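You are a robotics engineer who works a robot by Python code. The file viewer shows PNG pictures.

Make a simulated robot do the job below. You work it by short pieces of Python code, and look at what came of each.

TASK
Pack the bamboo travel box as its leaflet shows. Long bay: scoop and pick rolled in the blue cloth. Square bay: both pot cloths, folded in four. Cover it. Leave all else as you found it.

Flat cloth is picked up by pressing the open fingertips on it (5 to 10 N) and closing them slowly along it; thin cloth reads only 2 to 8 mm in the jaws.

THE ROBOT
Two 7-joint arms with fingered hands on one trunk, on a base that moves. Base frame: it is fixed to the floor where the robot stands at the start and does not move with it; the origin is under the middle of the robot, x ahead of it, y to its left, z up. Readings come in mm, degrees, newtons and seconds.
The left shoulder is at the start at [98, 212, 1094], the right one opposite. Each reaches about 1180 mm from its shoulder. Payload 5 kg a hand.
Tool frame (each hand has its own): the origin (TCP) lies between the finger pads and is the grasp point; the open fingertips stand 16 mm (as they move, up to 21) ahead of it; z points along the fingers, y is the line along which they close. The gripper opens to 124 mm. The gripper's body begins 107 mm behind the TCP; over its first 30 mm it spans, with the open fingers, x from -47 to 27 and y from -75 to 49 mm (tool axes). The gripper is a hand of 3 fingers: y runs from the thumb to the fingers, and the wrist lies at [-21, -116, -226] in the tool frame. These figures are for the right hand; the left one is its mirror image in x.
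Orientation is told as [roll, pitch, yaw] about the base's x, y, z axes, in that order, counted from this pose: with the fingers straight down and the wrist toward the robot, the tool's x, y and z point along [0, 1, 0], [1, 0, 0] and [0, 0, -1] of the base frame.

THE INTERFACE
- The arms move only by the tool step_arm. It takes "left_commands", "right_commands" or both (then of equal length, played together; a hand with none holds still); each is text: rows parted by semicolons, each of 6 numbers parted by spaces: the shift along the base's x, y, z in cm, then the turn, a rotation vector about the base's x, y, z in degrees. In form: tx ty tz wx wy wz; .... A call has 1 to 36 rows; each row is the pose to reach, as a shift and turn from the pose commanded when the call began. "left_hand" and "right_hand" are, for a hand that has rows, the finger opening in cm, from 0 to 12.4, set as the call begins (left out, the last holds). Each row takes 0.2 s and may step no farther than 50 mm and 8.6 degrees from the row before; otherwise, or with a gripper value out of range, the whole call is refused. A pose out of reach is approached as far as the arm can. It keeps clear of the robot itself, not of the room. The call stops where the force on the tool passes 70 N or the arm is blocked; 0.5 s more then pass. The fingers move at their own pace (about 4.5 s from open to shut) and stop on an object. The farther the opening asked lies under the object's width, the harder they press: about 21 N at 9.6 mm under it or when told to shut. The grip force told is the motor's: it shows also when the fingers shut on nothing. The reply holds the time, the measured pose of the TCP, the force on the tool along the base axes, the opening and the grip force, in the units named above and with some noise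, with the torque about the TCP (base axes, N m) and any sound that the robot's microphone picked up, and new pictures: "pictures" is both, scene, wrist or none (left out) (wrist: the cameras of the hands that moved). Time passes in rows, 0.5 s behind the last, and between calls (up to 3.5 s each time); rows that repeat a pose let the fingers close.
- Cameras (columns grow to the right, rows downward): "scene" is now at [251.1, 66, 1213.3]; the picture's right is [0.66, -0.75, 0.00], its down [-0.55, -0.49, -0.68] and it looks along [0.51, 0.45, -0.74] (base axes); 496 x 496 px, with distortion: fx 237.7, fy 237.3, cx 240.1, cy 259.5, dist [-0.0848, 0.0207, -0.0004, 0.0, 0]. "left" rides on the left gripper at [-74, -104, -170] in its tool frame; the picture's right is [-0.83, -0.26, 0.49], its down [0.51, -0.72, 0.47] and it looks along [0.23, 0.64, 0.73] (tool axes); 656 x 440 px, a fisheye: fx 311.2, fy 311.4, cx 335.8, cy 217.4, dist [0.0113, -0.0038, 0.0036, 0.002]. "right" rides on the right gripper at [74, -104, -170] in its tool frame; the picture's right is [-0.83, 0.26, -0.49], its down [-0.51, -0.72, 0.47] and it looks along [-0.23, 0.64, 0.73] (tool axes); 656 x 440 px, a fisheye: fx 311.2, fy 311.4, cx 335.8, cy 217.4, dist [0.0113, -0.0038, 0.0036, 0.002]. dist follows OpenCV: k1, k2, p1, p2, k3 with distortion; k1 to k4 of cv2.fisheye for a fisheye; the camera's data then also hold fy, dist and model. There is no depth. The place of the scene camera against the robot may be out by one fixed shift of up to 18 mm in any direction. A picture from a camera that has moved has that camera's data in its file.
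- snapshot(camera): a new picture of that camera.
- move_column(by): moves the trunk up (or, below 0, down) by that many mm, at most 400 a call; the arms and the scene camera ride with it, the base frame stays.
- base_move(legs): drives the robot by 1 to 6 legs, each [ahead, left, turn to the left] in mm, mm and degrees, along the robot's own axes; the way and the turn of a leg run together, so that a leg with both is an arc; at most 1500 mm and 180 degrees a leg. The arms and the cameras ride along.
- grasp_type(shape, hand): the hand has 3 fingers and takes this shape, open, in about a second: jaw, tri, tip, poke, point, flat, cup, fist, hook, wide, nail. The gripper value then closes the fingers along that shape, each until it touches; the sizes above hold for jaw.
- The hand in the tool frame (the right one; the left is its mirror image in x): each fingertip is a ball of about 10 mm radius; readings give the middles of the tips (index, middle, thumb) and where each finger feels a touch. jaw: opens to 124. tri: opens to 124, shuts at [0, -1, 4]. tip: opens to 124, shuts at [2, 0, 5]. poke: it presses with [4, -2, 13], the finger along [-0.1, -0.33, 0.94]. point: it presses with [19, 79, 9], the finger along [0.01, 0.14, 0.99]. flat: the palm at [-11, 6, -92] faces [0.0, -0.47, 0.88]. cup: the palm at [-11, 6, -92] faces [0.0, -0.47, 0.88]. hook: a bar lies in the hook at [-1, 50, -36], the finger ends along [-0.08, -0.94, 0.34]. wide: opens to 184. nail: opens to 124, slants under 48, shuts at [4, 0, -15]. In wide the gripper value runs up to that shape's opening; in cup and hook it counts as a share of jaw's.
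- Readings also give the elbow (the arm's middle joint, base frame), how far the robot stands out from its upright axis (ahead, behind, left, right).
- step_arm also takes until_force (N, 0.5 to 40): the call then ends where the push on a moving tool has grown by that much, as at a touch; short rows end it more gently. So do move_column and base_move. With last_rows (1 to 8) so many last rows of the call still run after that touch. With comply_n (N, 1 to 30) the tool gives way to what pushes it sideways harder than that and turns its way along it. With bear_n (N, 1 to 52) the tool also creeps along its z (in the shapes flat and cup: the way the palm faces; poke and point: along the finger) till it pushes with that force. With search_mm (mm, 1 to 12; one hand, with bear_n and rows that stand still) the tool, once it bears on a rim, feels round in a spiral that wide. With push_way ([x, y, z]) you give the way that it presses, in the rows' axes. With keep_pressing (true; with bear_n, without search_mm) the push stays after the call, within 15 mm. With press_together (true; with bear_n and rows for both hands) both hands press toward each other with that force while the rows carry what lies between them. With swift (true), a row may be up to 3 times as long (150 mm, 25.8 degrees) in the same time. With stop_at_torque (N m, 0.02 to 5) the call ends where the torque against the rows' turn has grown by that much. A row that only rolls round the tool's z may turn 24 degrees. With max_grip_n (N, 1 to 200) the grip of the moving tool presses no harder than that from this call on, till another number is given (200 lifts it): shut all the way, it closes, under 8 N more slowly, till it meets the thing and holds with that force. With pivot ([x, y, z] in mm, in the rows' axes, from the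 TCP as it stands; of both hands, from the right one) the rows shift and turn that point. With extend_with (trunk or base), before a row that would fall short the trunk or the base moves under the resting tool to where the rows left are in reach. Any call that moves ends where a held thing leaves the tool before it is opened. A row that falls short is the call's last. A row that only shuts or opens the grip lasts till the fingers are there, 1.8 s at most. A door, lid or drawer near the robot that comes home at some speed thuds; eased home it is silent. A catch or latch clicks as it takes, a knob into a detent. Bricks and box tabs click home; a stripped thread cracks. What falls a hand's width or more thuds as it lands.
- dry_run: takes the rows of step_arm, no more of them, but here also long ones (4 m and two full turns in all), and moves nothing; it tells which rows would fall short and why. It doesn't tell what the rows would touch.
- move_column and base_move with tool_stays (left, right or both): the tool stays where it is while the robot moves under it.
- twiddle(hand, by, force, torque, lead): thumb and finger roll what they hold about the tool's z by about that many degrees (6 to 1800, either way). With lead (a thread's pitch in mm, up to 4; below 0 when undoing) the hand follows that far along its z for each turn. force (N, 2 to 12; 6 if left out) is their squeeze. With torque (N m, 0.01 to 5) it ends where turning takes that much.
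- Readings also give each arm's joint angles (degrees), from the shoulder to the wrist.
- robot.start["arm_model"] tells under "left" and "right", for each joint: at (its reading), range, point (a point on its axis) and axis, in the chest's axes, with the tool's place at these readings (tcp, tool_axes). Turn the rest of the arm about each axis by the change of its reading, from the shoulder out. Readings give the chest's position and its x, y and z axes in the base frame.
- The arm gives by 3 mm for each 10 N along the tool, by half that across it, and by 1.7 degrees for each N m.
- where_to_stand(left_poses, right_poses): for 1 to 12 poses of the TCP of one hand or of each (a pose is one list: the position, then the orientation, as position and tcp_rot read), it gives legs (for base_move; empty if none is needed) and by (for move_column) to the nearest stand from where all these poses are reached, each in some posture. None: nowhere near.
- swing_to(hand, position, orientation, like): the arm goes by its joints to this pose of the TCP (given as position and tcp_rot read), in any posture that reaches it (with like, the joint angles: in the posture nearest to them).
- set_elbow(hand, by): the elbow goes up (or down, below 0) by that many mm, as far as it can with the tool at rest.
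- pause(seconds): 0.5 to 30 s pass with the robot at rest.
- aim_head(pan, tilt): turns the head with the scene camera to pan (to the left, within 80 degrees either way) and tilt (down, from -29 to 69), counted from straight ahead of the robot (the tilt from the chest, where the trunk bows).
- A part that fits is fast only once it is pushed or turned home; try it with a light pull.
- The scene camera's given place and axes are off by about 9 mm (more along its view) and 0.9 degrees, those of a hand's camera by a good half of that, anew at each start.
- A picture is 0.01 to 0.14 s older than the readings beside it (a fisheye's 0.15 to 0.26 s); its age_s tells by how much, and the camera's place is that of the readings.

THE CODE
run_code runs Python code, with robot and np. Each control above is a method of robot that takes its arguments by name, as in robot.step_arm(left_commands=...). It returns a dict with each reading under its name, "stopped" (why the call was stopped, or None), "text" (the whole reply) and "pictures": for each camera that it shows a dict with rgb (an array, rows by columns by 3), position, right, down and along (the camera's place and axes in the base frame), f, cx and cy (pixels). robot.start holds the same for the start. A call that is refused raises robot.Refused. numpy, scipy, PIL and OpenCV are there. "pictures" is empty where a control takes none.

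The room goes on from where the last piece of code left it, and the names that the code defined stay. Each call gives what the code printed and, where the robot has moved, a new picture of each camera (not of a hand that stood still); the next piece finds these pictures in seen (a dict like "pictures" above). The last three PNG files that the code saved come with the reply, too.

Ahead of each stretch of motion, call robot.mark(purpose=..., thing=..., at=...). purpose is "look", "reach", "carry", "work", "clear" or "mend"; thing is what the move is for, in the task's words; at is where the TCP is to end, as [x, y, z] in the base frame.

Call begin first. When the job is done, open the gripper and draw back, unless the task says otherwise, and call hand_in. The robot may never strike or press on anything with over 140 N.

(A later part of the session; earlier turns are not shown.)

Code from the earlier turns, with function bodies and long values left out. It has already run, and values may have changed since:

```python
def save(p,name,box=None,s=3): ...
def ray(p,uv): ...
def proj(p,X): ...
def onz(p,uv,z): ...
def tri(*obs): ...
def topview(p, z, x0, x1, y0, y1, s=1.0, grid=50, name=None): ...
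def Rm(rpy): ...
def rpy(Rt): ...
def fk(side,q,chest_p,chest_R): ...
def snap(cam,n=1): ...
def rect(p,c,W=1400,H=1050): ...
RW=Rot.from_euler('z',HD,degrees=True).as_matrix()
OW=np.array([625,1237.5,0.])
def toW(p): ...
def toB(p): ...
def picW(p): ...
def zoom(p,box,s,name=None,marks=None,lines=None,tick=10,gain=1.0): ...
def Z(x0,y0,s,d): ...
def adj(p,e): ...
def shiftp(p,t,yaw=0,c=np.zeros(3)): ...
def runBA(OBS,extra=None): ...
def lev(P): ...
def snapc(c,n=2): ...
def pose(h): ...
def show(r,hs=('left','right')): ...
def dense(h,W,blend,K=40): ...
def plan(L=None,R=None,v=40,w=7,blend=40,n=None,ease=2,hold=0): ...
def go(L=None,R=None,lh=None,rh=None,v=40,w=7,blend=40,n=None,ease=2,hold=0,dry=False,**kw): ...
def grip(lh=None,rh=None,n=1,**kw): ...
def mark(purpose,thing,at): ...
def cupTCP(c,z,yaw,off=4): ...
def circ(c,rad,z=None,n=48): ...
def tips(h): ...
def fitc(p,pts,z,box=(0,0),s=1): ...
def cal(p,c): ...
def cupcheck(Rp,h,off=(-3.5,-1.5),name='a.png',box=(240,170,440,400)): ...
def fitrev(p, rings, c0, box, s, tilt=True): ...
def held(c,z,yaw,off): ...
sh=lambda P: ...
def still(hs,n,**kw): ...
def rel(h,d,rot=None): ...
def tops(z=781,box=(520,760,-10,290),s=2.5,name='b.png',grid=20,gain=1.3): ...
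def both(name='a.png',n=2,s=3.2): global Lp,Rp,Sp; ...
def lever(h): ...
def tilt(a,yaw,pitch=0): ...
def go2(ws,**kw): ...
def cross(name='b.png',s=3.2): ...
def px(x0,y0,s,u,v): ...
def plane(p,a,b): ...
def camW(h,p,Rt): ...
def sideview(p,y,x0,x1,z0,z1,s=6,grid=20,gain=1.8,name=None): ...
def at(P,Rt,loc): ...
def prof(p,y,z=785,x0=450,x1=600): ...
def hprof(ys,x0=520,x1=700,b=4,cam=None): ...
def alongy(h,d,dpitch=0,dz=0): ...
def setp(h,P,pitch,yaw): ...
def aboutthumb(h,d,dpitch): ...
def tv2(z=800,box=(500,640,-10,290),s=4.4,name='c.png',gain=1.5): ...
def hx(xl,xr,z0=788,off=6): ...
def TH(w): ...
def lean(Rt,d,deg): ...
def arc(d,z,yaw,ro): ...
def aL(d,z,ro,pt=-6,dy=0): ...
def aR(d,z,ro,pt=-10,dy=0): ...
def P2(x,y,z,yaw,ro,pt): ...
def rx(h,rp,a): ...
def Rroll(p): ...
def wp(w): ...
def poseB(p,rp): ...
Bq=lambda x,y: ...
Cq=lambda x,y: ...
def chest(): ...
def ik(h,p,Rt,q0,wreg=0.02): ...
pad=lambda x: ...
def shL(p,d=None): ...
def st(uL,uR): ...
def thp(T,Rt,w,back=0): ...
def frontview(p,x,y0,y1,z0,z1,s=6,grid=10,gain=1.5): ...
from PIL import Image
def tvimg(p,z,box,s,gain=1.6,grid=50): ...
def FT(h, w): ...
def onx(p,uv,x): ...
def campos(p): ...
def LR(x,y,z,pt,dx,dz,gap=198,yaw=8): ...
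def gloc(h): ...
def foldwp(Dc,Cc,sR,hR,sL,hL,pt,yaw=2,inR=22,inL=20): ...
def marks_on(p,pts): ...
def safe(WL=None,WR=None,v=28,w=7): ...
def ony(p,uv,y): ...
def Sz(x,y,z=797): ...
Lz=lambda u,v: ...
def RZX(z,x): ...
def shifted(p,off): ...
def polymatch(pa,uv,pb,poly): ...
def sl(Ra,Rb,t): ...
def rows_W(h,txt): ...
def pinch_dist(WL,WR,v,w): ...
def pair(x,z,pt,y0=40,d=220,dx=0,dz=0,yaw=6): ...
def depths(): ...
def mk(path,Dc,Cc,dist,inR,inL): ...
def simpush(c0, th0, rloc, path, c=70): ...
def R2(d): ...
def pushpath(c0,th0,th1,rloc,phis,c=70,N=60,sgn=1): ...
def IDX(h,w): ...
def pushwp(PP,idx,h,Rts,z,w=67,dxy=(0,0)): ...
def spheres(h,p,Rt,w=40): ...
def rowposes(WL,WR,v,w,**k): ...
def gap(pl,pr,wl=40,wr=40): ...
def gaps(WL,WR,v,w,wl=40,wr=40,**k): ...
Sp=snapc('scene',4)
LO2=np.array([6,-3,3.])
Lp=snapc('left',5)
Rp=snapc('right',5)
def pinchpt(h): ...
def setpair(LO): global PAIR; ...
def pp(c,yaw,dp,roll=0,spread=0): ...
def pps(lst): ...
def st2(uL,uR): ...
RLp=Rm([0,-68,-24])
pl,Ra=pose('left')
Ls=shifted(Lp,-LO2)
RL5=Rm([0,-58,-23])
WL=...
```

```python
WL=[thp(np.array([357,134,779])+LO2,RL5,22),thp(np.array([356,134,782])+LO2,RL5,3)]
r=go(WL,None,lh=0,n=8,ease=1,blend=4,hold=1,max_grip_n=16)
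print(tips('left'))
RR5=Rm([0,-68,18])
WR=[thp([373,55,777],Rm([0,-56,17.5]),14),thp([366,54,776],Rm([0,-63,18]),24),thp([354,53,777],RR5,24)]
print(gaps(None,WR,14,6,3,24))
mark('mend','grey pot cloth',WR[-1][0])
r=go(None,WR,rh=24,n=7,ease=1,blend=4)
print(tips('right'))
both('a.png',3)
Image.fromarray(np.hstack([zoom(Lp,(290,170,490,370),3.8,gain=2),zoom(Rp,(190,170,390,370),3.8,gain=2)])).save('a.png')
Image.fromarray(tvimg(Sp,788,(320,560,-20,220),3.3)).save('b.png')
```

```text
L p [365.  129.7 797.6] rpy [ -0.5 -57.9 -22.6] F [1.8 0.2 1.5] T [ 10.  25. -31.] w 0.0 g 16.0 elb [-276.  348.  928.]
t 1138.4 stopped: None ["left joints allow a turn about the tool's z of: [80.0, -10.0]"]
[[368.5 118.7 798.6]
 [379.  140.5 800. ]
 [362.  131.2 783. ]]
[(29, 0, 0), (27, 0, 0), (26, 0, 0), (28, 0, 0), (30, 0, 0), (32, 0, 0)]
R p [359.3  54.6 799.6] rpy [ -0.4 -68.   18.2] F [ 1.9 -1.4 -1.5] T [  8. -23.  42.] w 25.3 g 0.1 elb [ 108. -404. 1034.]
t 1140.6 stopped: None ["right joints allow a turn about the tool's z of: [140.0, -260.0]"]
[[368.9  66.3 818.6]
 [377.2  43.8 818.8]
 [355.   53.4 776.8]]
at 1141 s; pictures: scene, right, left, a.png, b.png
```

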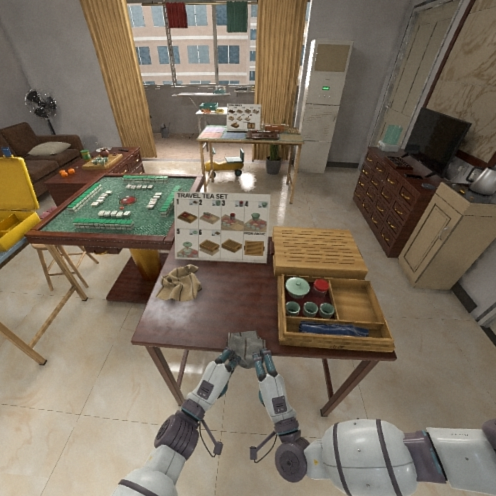

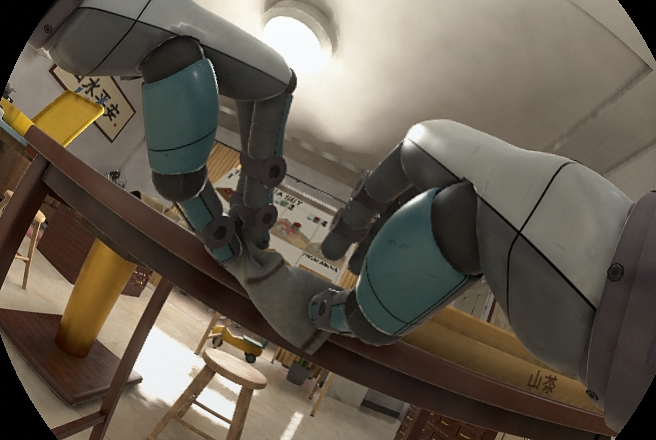

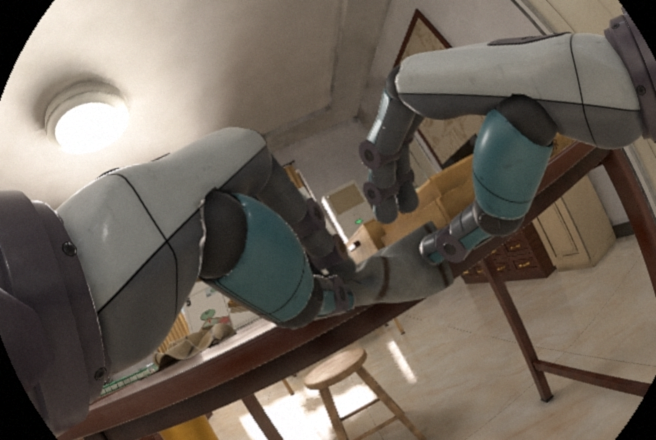

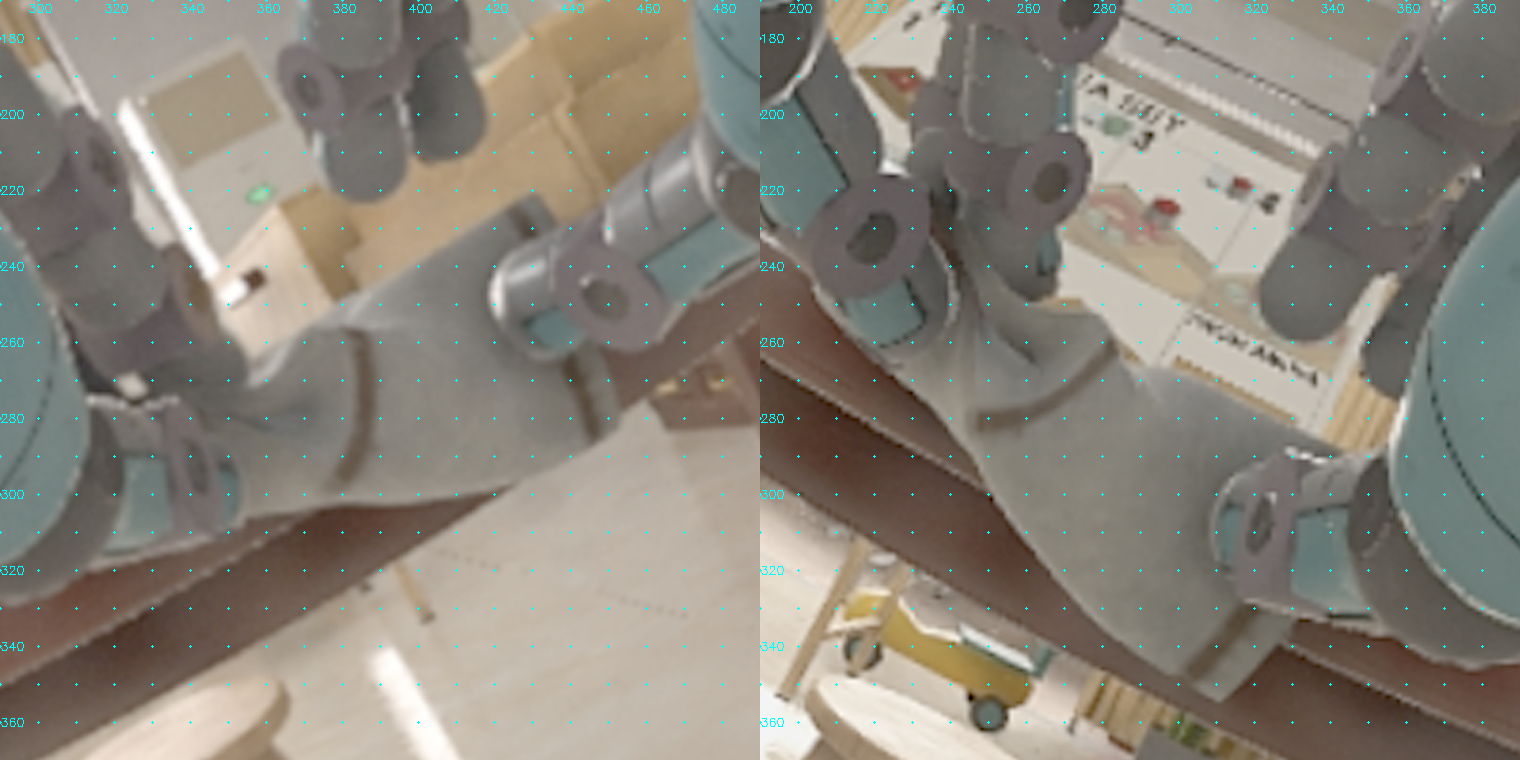

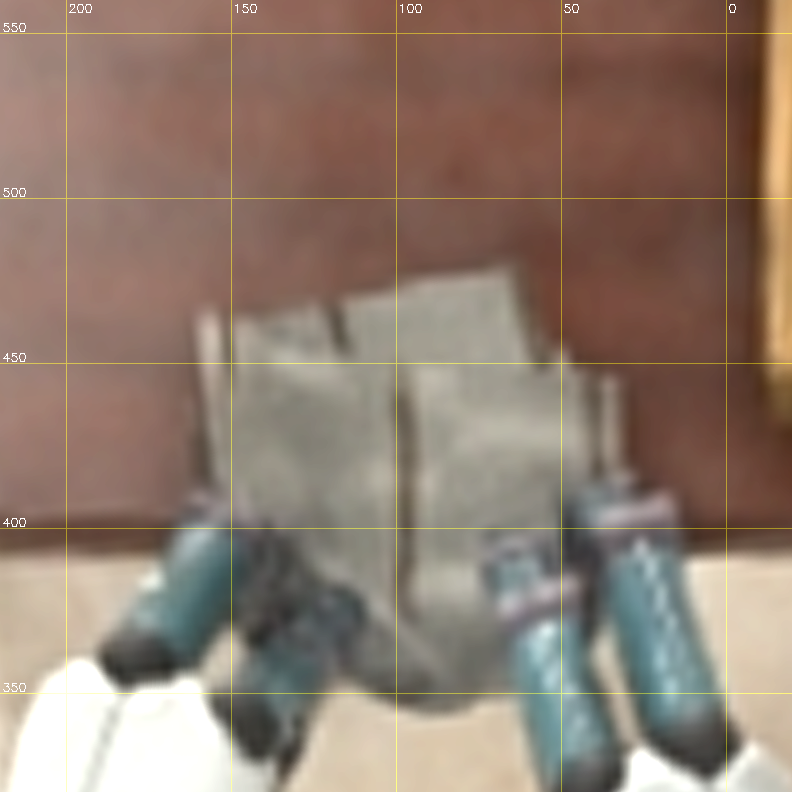

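```python
print('low',st2((450,284),(312,354)),'stripe low',st2((445,286),(303,349)),'stripe mid',st2((378,298),(246,281)))
Ls=shifted(Lp,-LO2)
for x_ in (360,370,380): print(x_,onx(Ls,(450,284),x_).round(),onx(Rp,(312,354),x_).round(),onx(Rp,(280,334),x_).round(),'top',onx(Ls,(431,221),x_+15).round(),onx(Rp,(330,284),x_+15).round())
```

```text
low (array([389.9,  44.6, 743.2]), array([3.6, 3.6])) stripe low (array([382.1,  52.4, 745.1]), array([4.4, 4.4])) stripe mid (array([353.3, 107.2, 769.6]), array([3.7, 3.7]))
360 [360.  55. 754.] [360.  48. 743.] [360.  73. 745.] top [375.  38. 799.] [375.  58. 793.]
370 [370.  51. 751.] [370.  47. 742.] [370.  73. 744.] top [385.  33. 799.] [385.  57. 794.]
380 [380.  47. 749.] [380.  47. 741.] [380.  74. 744.] top [395.  29. 799.] [395.  57. 796.]
at 1141 s; pictures: none, as the robot has not moved
```

```python
RR5=Rm([0,-70,18])
WR=[thp([342,50,762],RR5,38),thp([338,49,738],RR5,54),thp([354,53,726],RR5,68),thp([381,60,727],RR5,72)]
print(gaps(None,WR,14,6,3,60,n=10,ease=1))
mark('mend','grey pot cloth',thp([358,58,782],RR5,2)[0])
r=go(None,WR,rh=72,n=10,ease=1,blend=8)
WR=[thp([377,60,744],RR5,60),thp([367,59,762],RR5,47),thp([359,58,776],RR5,36)]
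r=go(None,WR,rh=36,n=7,ease=1,blend=8)
print(tips('right'))
both('a.png',3)
Image.fromarray(np.hstack([zoom(Lp,(290,170,490,370),3.8,gain=2),zoom(Rp,(190,170,390,370),3.8,gain=2)])).save('a.png')
Image.fromarray(tvimg(Sp,788,(320,560,-20,220),3.3)).save('b.png')
```

```text
[(34, 0, 0), (37, 8, 9), (35, 9, 9), (32, 9, 9), (30, 9, 9), (29, 9, 9), (30, 9, 9), (33, 9, 9), (34, 9, 8), (34, 9, 8)]
R p [392.6  63.7 772.5] rpy [  0.7 -70.   17.4] F [ 1.4 -1.1 -1.5] T [  6. -23.  34.] w 70.0 g 0.0 elb [ 119. -376. 1020.]
t 1143.2 stopped: None ["right joints allow a turn about the tool's z of: [70.0, -270.0]"]
R p [365.3  60.4 804.4] rpy [ -0.7 -69.8  18.7] F [ 1.9 -1.2 -1.6] T [  7. -26.  38.] w 35.9 g 0.0 elb [ 113. -397. 1032.]
t 1145.0 stopped: None ["right joints allow a turn about the tool's z of: [140.0, -260.0]"]
[[376.4  71.7 827.8]
 [383.5  51.1 828.7]
 [358.2  58.4 777.6]]
at 1145 s; pictures: scene, right, a.png, b.png
```

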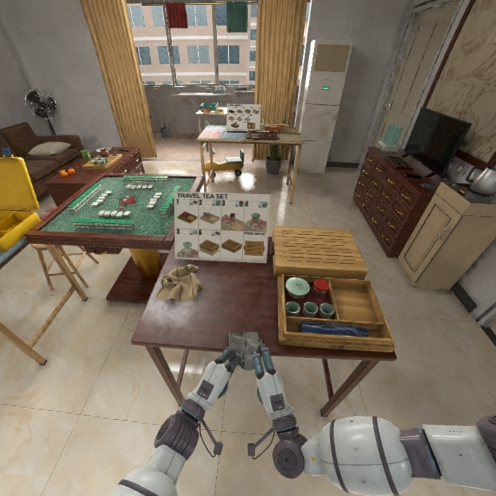

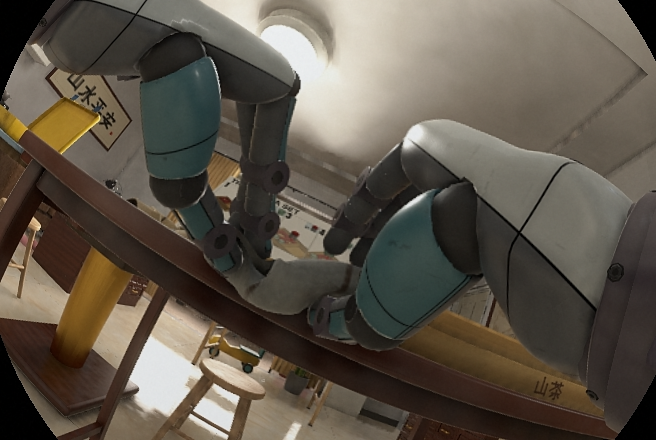

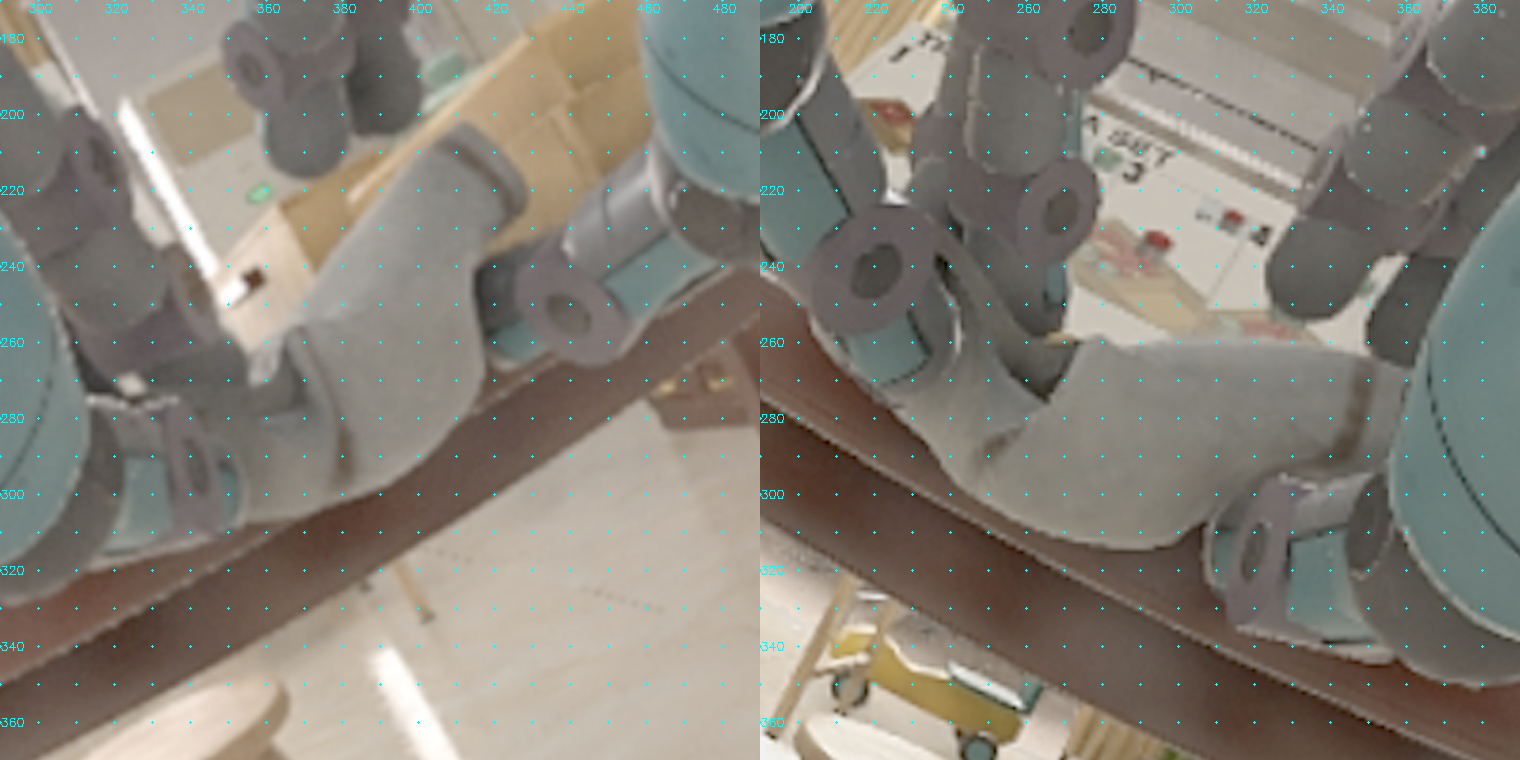

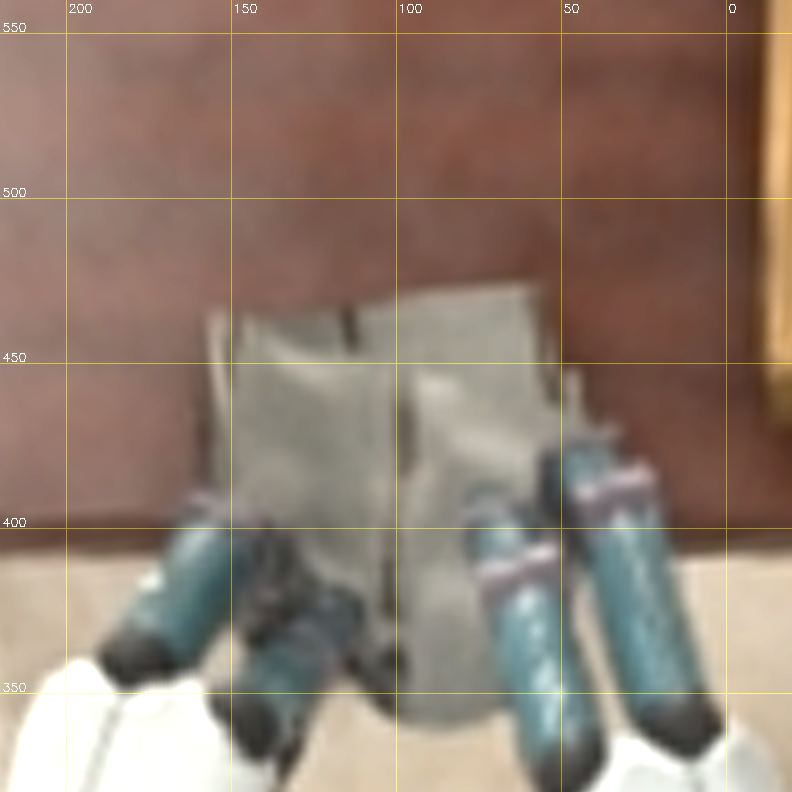

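```python
RR6=Rm([0,-80,18])
WR=[thp([357,57,778],Rm([0,-78,18]),28),thp([357,56,779],RR6,14),thp([357,55,781],RR6,3)]
print(gaps(None,WR,14,6,3,20,n=8,ease=1))
r=go(None,WR,rh=0,n=8,ease=1,blend=3,hold=1,max_grip_n=16)
print(tips('right'))
both('a.png',3)
Image.fromarray(np.hstack([zoom(Lp,(290,170,490,370),3.8,gain=2),zoom(Rp,(190,170,390,370),3.8,gain=2)])).save('a.png')
Image.fromarray(tvimg(Sp,788,(320,560,-20,220),3.3)).save('b.png')
Image.fromarray(tvimg(Sp,828,(390,760,-420,20),2.5)).save('c.png')
```

```text
[(29, 0, 0), (31, 9, 9), (32, 9, 9), (32, 9, 9), (33, 9, 9), (33, 9, 9), (33, 9, 9), (33, 9, 9)]
R p [355.6  54.9 794. ] rpy [  0.2 -80.1  18.1] F [ 2.5 -1.4 -1.7] T [  2. -34.  43.] w 0.0 g 15.6 elb [ 104. -373. 1010.]
t 1147.4 stopped: None ["right joints allow a turn about the tool's z of: [60.0, -240.0]"]
[[358.5  66.7 800. ]
 [365.7  41.6 794.1]
 [356.7  54.1 780.9]]
at 1148 s; pictures: scene, right, a.png, b.png, c.png
```

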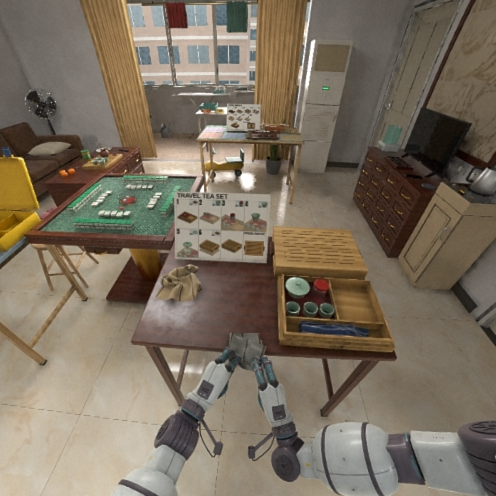

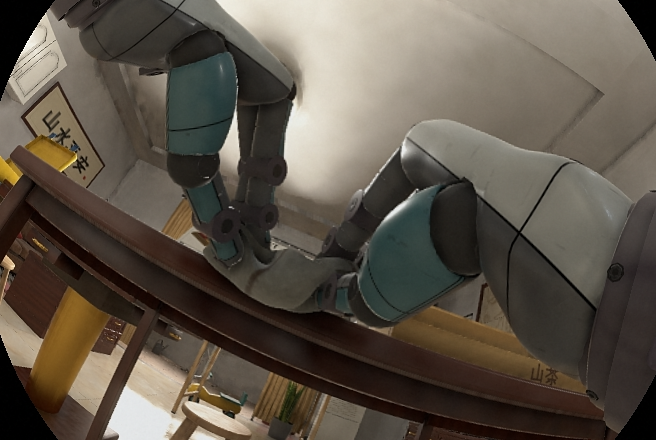

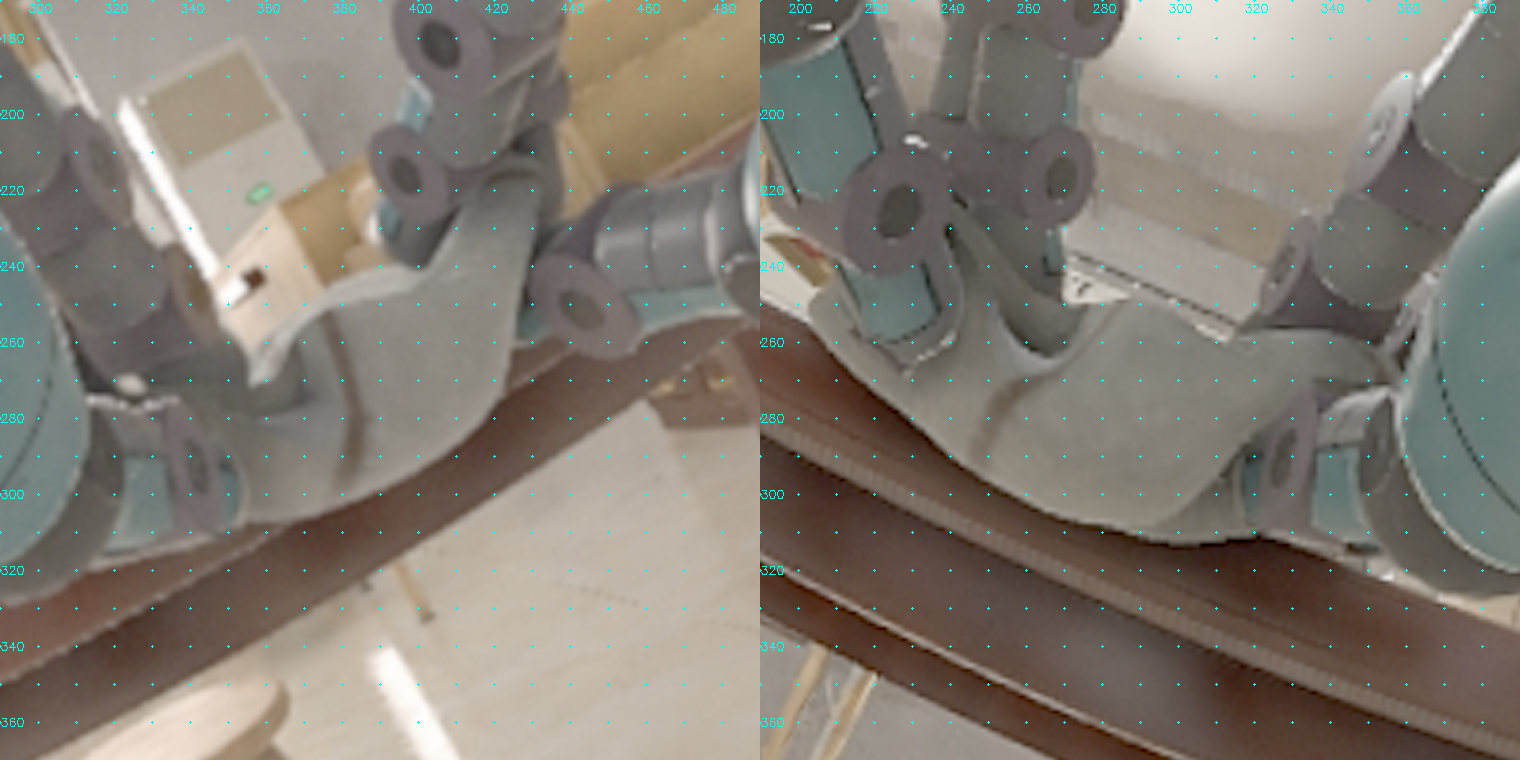

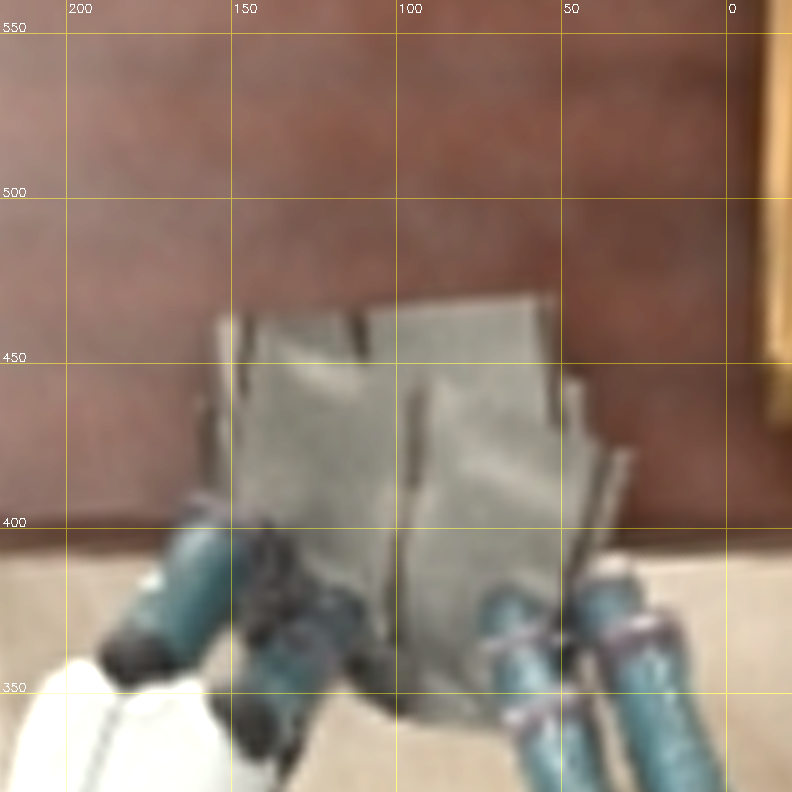

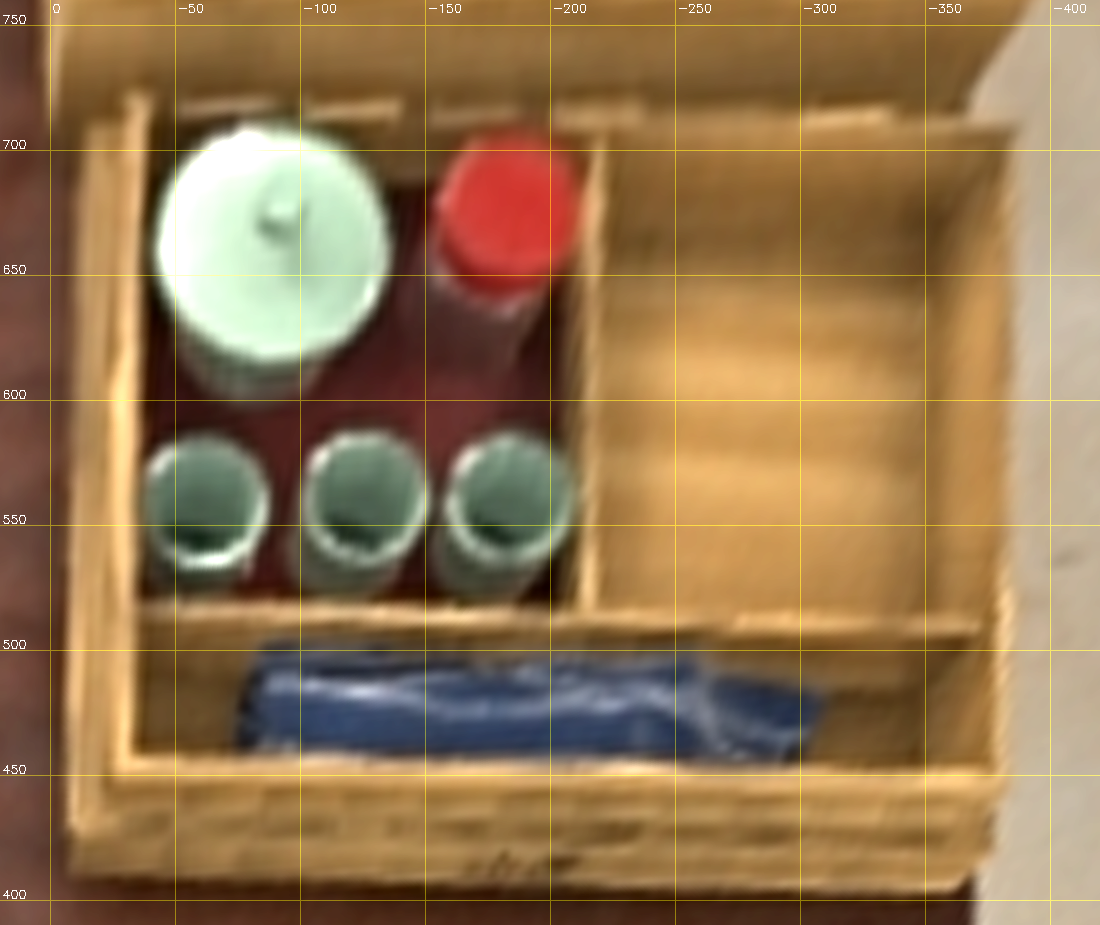

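```python
c,yw=setpair(LO2)
WL,WR=pps([([360,94,812],yw,10),([366,94,860],0,30),([366,94,915],0,44),([362,94,958],0,50)])
print(gaps(WL,WR,20,6,3,3)[-1],rpy(WL[-1][1]),rpy(WR[-1][1]))
if safe(WL,WR,20,6):
    mark('carry','grey pot cloth',[648,-335,840])
    r=go(WL,WR,v=20,w=6,blend=20)
    both('a.png',3)
    Image.fromarray(np.hstack([zoom(Lp,(270,190,500,420),3.3,gain=2),zoom(Rp,(170,190,400,420),3.3,gain=2)])).save('a.png')
```

```text
centre [360.5  93.5 788.3] yaw -1.6 roll -1.0 d 78.7
(32, 9, 9) [-16.1  -9.3 -12. ] [ 18.4 -30.7   2.7]
L p [371.  130.5 967.3] rpy [-15.8  -9.6 -12.4] F [1.  0.2 0.4] T [ -6.  16. -13.] w 0.0 g 16.2 elb [-12. 562. 983.]
R p [363.5  54.5 964.6] rpy [ 18.1 -30.9   2.6] F [ 1.7 -0.2 -1.3] T [10. -2. 17.] w 0.0 g 16.1 elb [ 143. -483. 1150.]
t 1150.4 stopped: None ["left joints allow a turn about the tool's z of: [250.0, -60.0]", "right joints allow a turn about the tool's z of: [90.0, -320.0]"]
at 1151 s; pictures: scene, right, left, a.png
```

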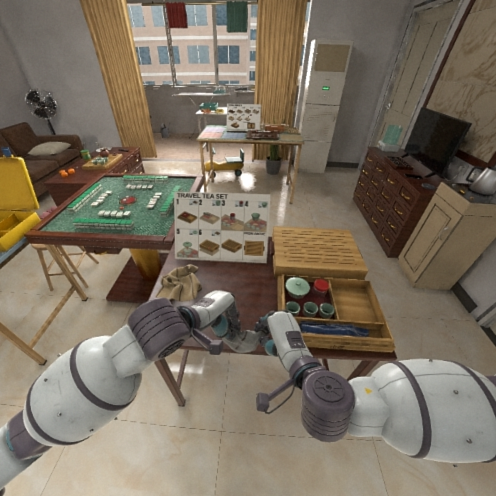

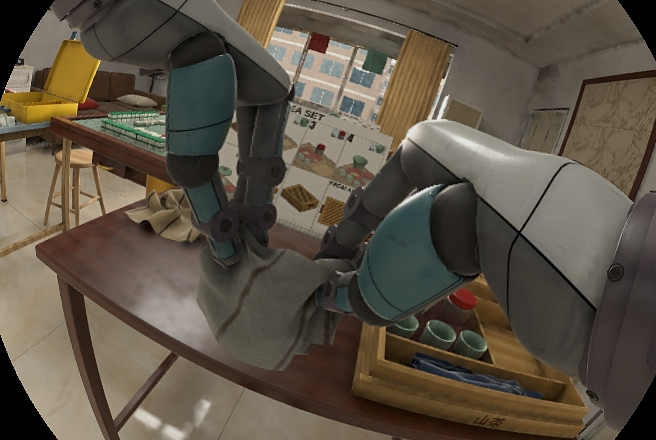

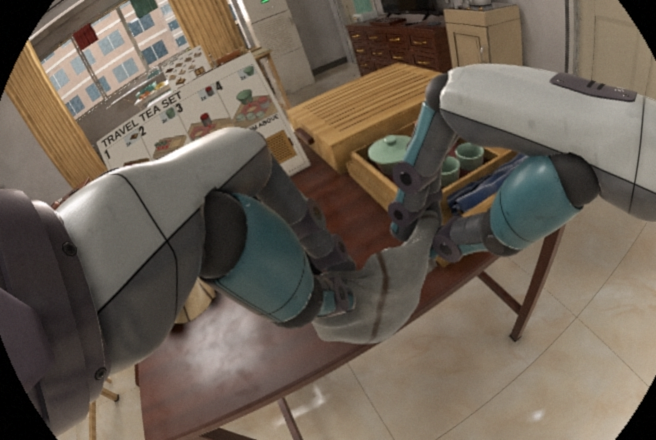

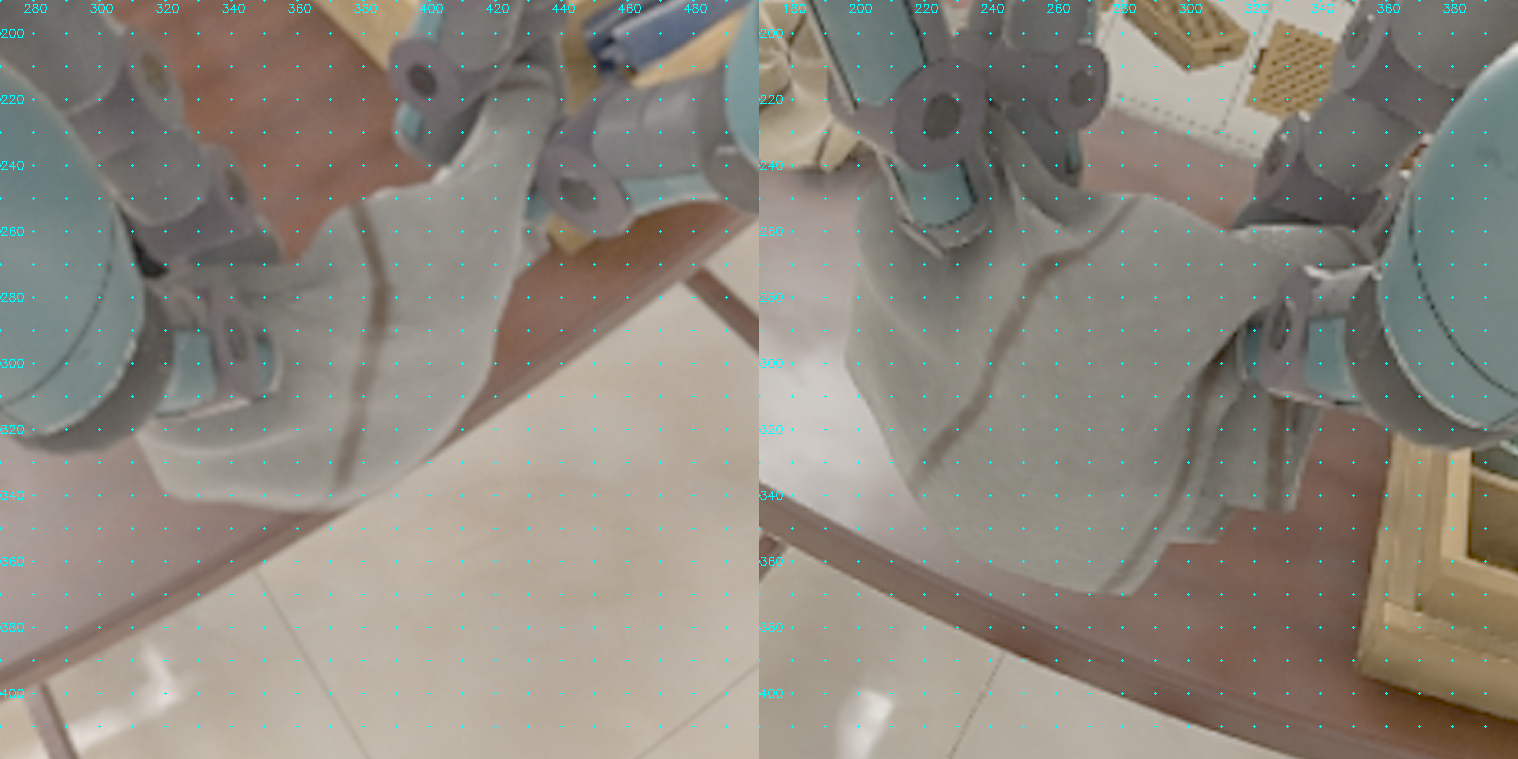

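```python
print(RW,OW)
mark('carry','grey pot cloth',[362,-305,962])
r=robot.base_move(legs=[[0,-360,0]]); show(r)
print(r['text'][:600])
Sp=snapc('scene',4)
Image.fromarray(tvimg(Sp,828,(390,760,-420,20),2.5)).save('c.png')
```

```text
[[ 0.2  1.   0. ]
 [-1.   0.2 -0. ]
 [-0.   0.   1. ]] [ 625.  1237.5    0. ]
L p [ 372.4 -231.1  967.2] rpy [-15.7  -9.6 -12.2] F [0.7 0.5 0.6] T [ -7.  14. -14.] w 0.0 g 15.7 elb [-12. 199. 983.]
R p [ 365.2 -307.1  964.1] rpy [ 18.3 -31.    2.7] F [ 1.4 -0.4 -1.4] T [10. -5. 17.] w 0.0 g 16.1 elb [ 146. -844. 1150.]
t 1154.7 stopped: None []
time_s: 1154.7
left_position: [474.9, 825.7, 967.2]
left_tcp_rot: [-15.7, -9.6, -90.4]
left_wrist_force: [0.6, -0.6, 0.6]
left_ft_torque: [0.12, 0.1, -0.14]
left_gripper_width: 0.0
left_gripper_force: 15.7
left_shape: jaw
left_fingertips: [[-9.8, 5.0, 6.2], [15.1, 7.3, 4.3], [-0.7, -14.7, 5.1]]
left_joint angles: [17.6, 36.5, -32.6, 136.8, 20.0, -71.6, 44.7]
left_elbow: [817.0, 1290.3, 983.0]
right_position: [399.1, 817.2, 964.1]
right_tcp_rot: [18.3, -31.0, -75.5]
right_wrist_force: [-0.1, -1.5, -1.4]
right_ft_torque: [-0.03, -0.11, 0.17]
right_gripper_width: 0.0
right_gripper_force: 16.1
rig
at 1155 s; pictures: scene, right, left, c.png
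```

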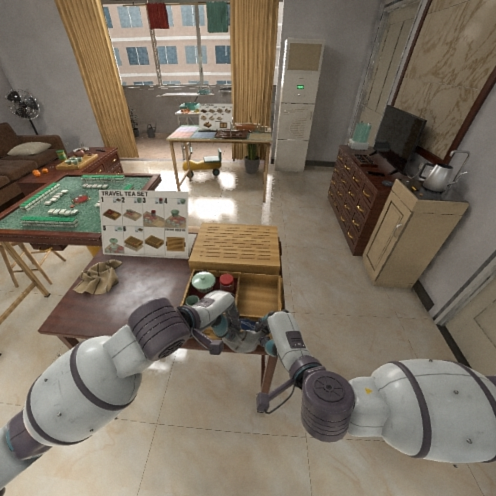

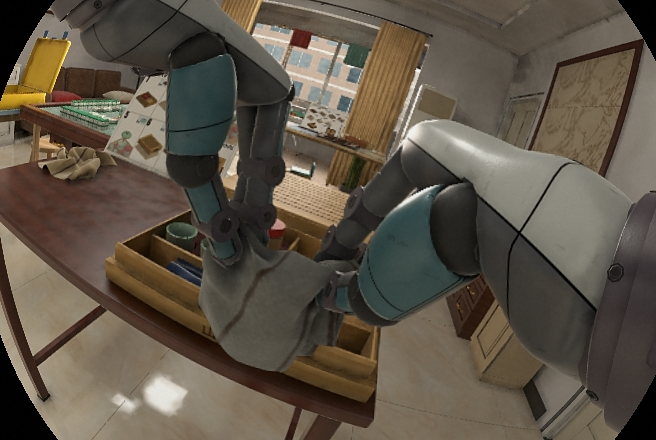

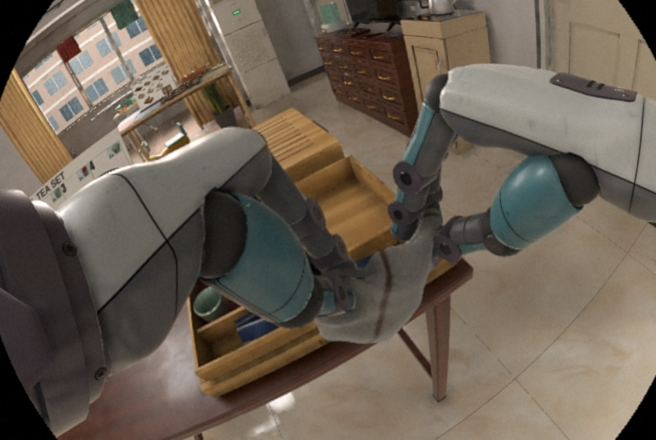

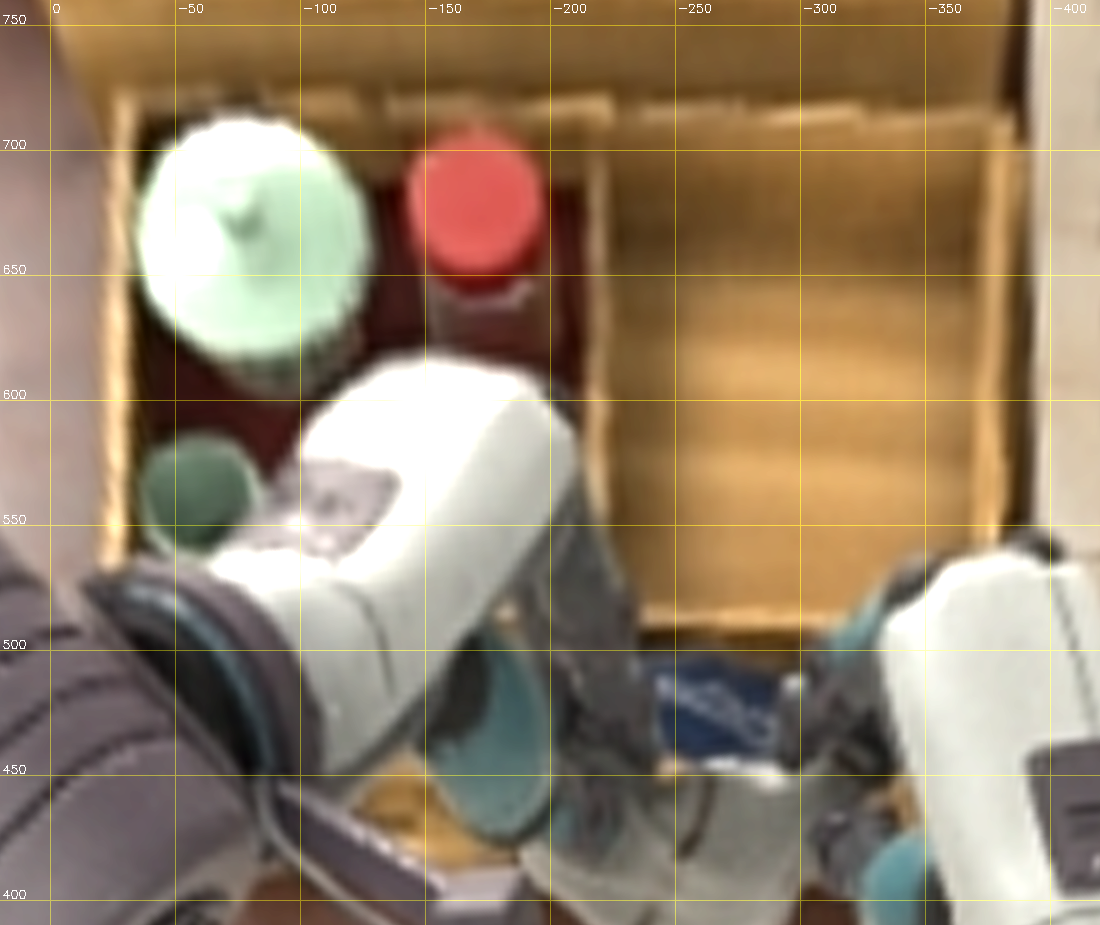

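```python
c,yw=setpair(LO2)
WL,WR=pps([([470,-290,962],0,5,0,6),([560,-297,955],0,9,0,9),([580,-297,920],0,11,0,10)])
print(gaps(WL,WR,30,6,3,3)[-1],rpy(WL[-1][1]),rpy(WR[-1][1]))
if safe(WL,WR,30,6):
    mark('carry','grey pot cloth',[648,-340,842])
    r=go(WL,WR,v=26,w=6,blend=30)
    both('a.png',3)
    Image.fromarray(np.hstack([zoom(Lp,(250,150,530,430),2.7,gain=2),zoom(Rp,(140,150,420,430),2.7,gain=2)])).save('a.png')
```

```text
centre [ 363.9 -267.7  958.1] yaw 1.2 roll 0.3 d 79.7
(43, 9, 9) [-18.5   1.  -13.1] [ 18.3 -20.    1.5]
L p [ 590.5 -254.8  928.6] rpy [-18.6   0.9 -13.1] F [ 1.1 -0.8  0.6] T [-12.  15. -11.] w 0.0 g 16.6 elb [ 158.  107. 1006.]
R p [ 581.9 -340.   926.4] rpy [ 18.  -20.2   1.8] F [ 1.4  1.  -1.5] T [ 4.  5. 11.] w 0.0 g 15.9 elb [ 215. -817. 1203.]
t 1157.6 stopped: None ["left joints allow a turn about the tool's z of: [190.0, -70.0]", "right joints allow a turn about the tool's z of: [120.0, -330.0]"]
at 1158 s; pictures: scene, right, left, a.png
```

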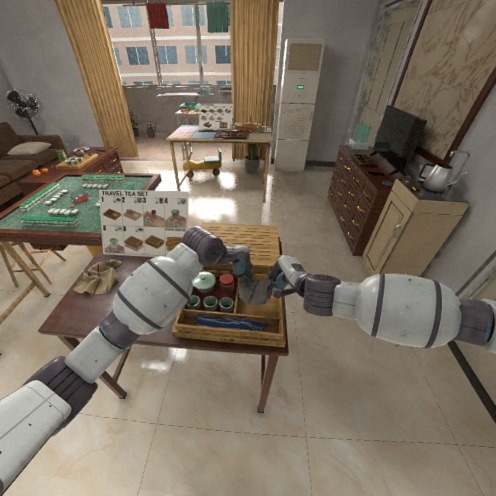

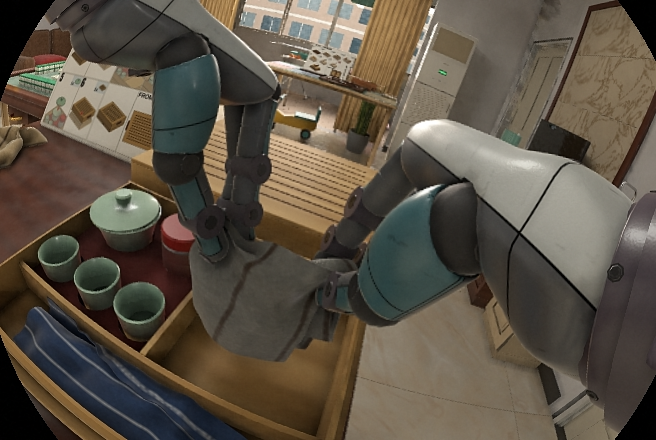

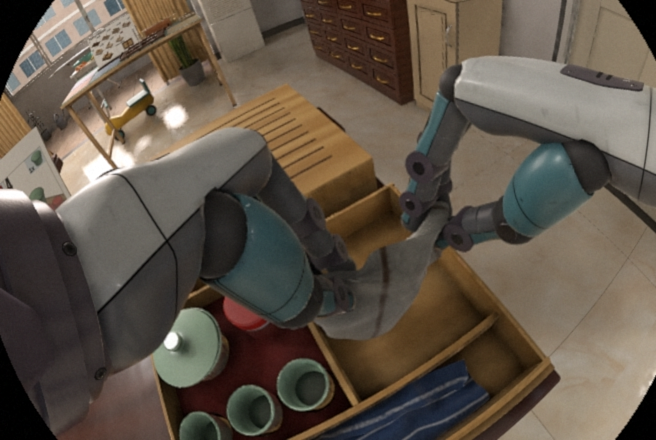

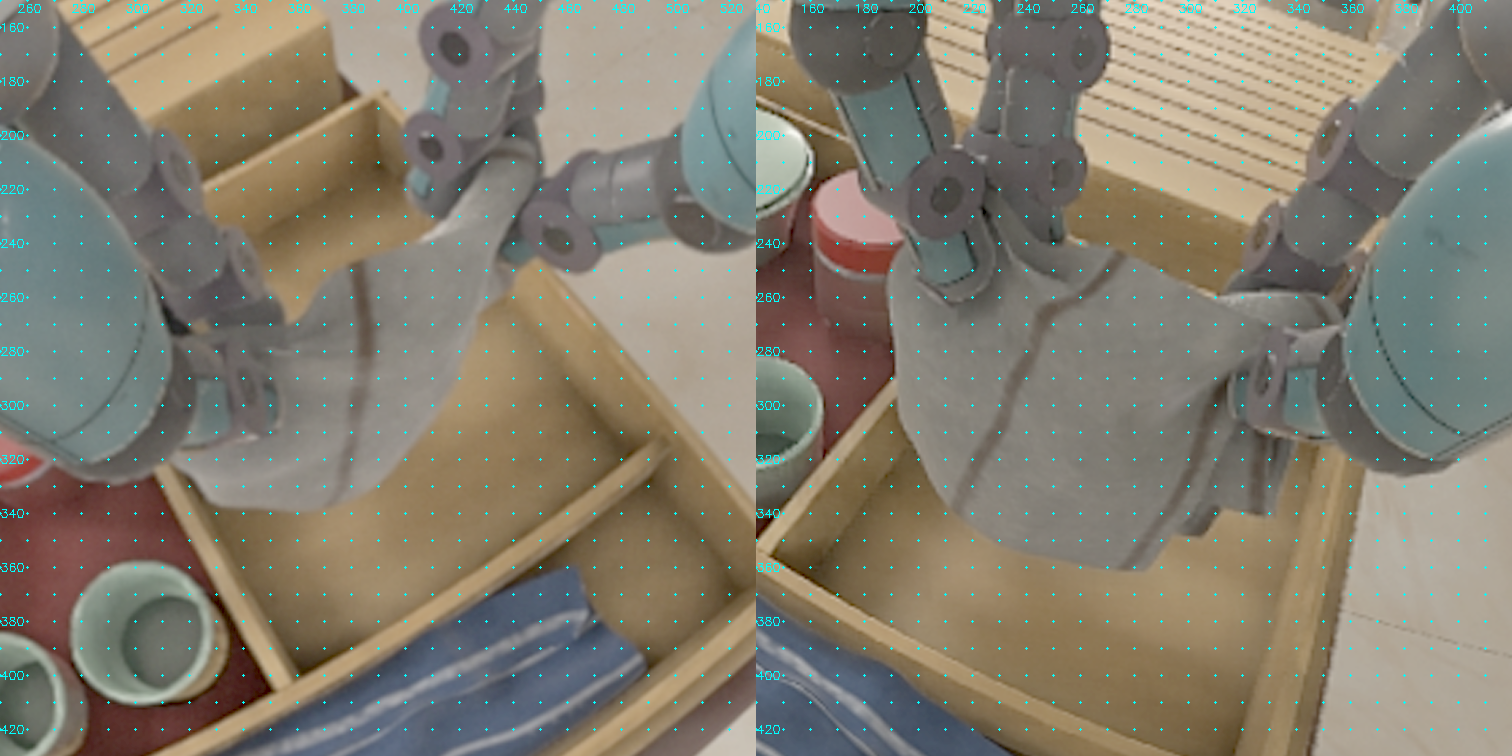

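```python
print('stripe end',st2((370,337),(214,338)),'left bottom',st2((326,335),(192,300)))
print('divider corner',st2((352,404),(143,355)),'far right corner',onz(shifted(Lp,-LO2),(391,185),832), onz(Rp,(143,355),824),onz(shifted(Lp,-LO2),(352,404),824),onz(shifted(Lp,-LO2),(497,312),824))
for uv in ((283,361),(304,348),(331,340)): print([onx(Rp,uv,x_).round() for x_ in (560,580,600)])
```

```text
stripe end (array([ 570.7, -261.9,  815.4]), array([7.2, 7.2])) left bottom (array([ 592.4, -226. ,  825.8]), array([7.6, 7.6]))
divider corner (array([ 523.1, -212.9,  807.8]), array([6.9, 6.9])) far right corner [ 715.9 -388.9  832. ] [ 511.  -216.6  824. ] [ 526.6 -218.7  824. ] [ 519.5 -381.9  824. ]
[array([ 560., -324.,  834.]), array([ 580., -323.,  802.]), array([ 600., -322.,  770.])]
[array([ 560., -336.,  862.]), array([ 580., -336.,  835.]), array([ 600., -337.,  807.])]
[array([ 560., -351.,  883.]), array([ 580., -354.,  859.]), array([ 600., -357.,  834.])]
at 1158 s; pictures: none, as the robot has not moved
```

```python
WL,WR=pps([([586,-302,903],0,12,0,10),([603,-303,880],0,15,0,10),([627,-303,859],0,19,0,10),([650,-302,844],0,24,0,10)])
print(rpy(WL[-1][1]),rpy(WR[-1][1]))
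for h,p_ in (('left',WL[-1]),('right',WR[-1])):
    A,ra=spheres(h,p_[0]-(LO2 if h=='left' else 0),p_[1],0); print(h,np.c_[A,ra][7:].round().tolist())
r=go(WL,WR,v=14,w=6,blend=15,until_force=6)
both('a.png',3)
Image.fromarray(np.hstack([zoom(Lp,(250,150,530,440),2.7,gain=2),zoom(Rp,(140,150,420,440),2.7,gain=2)])).save('a.png')
Image.fromarray(tvimg(Sp,795,(480,760,-420,-180),3)).save('c.png')
```

```text
[-21.5  13.7 -13.5] [18.7 -7.   1.4]
left [[694.0, -257.0, 896.0, 14.0], [681.0, -264.0, 869.0, 13.0], [661.0, -269.0, 845.0, 10.0], [666.0, -246.0, 835.0, 10.0], [698.0, -230.0, 885.0, 14.0], [644.0, -256.0, 847.0, 10.0], [641.0, -243.0, 879.0, 14.0], [653.0, -230.0, 917.0, 20.0]]
right [[671.0, -352.0, 908.0, 14.0], [670.0, -344.0, 879.0, 13.0], [662.0, -336.0, 849.0, 10.0], [664.0, -360.0, 841.0, 10.0], [673.0, -381.0, 898.0, 14.0], [643.0, -345.0, 844.0, 10.0], [626.0, -356.0, 873.0, 14.0], [621.0, -370.0, 912.0, 20.0]]
L p [ 661.1 -260.1  850.6] rpy [-21.5  13.6 -13.5] F [ 1.2 -0.8  0.5] T [-17.  15.  -5.] w 0.0 g 15.7 elb [ 223.   42. 1033.]
R p [ 652.3 -345.9  849.1] rpy [18.8 -6.8  1.5] F [ 1.2  1.6 -1.6] T [-3.  9.  5.] w 0.0 g 16.7 elb [ 267. -765. 1216.]
t 1163.3 stopped: None ["left joints allow a turn about the tool's z of: [80.0, -110.0]", "right joints allow a turn about the tool's z of: [150.0, -350.0]"]
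at 1163 s; pictures: scene, right, left, a.png, c.png
```

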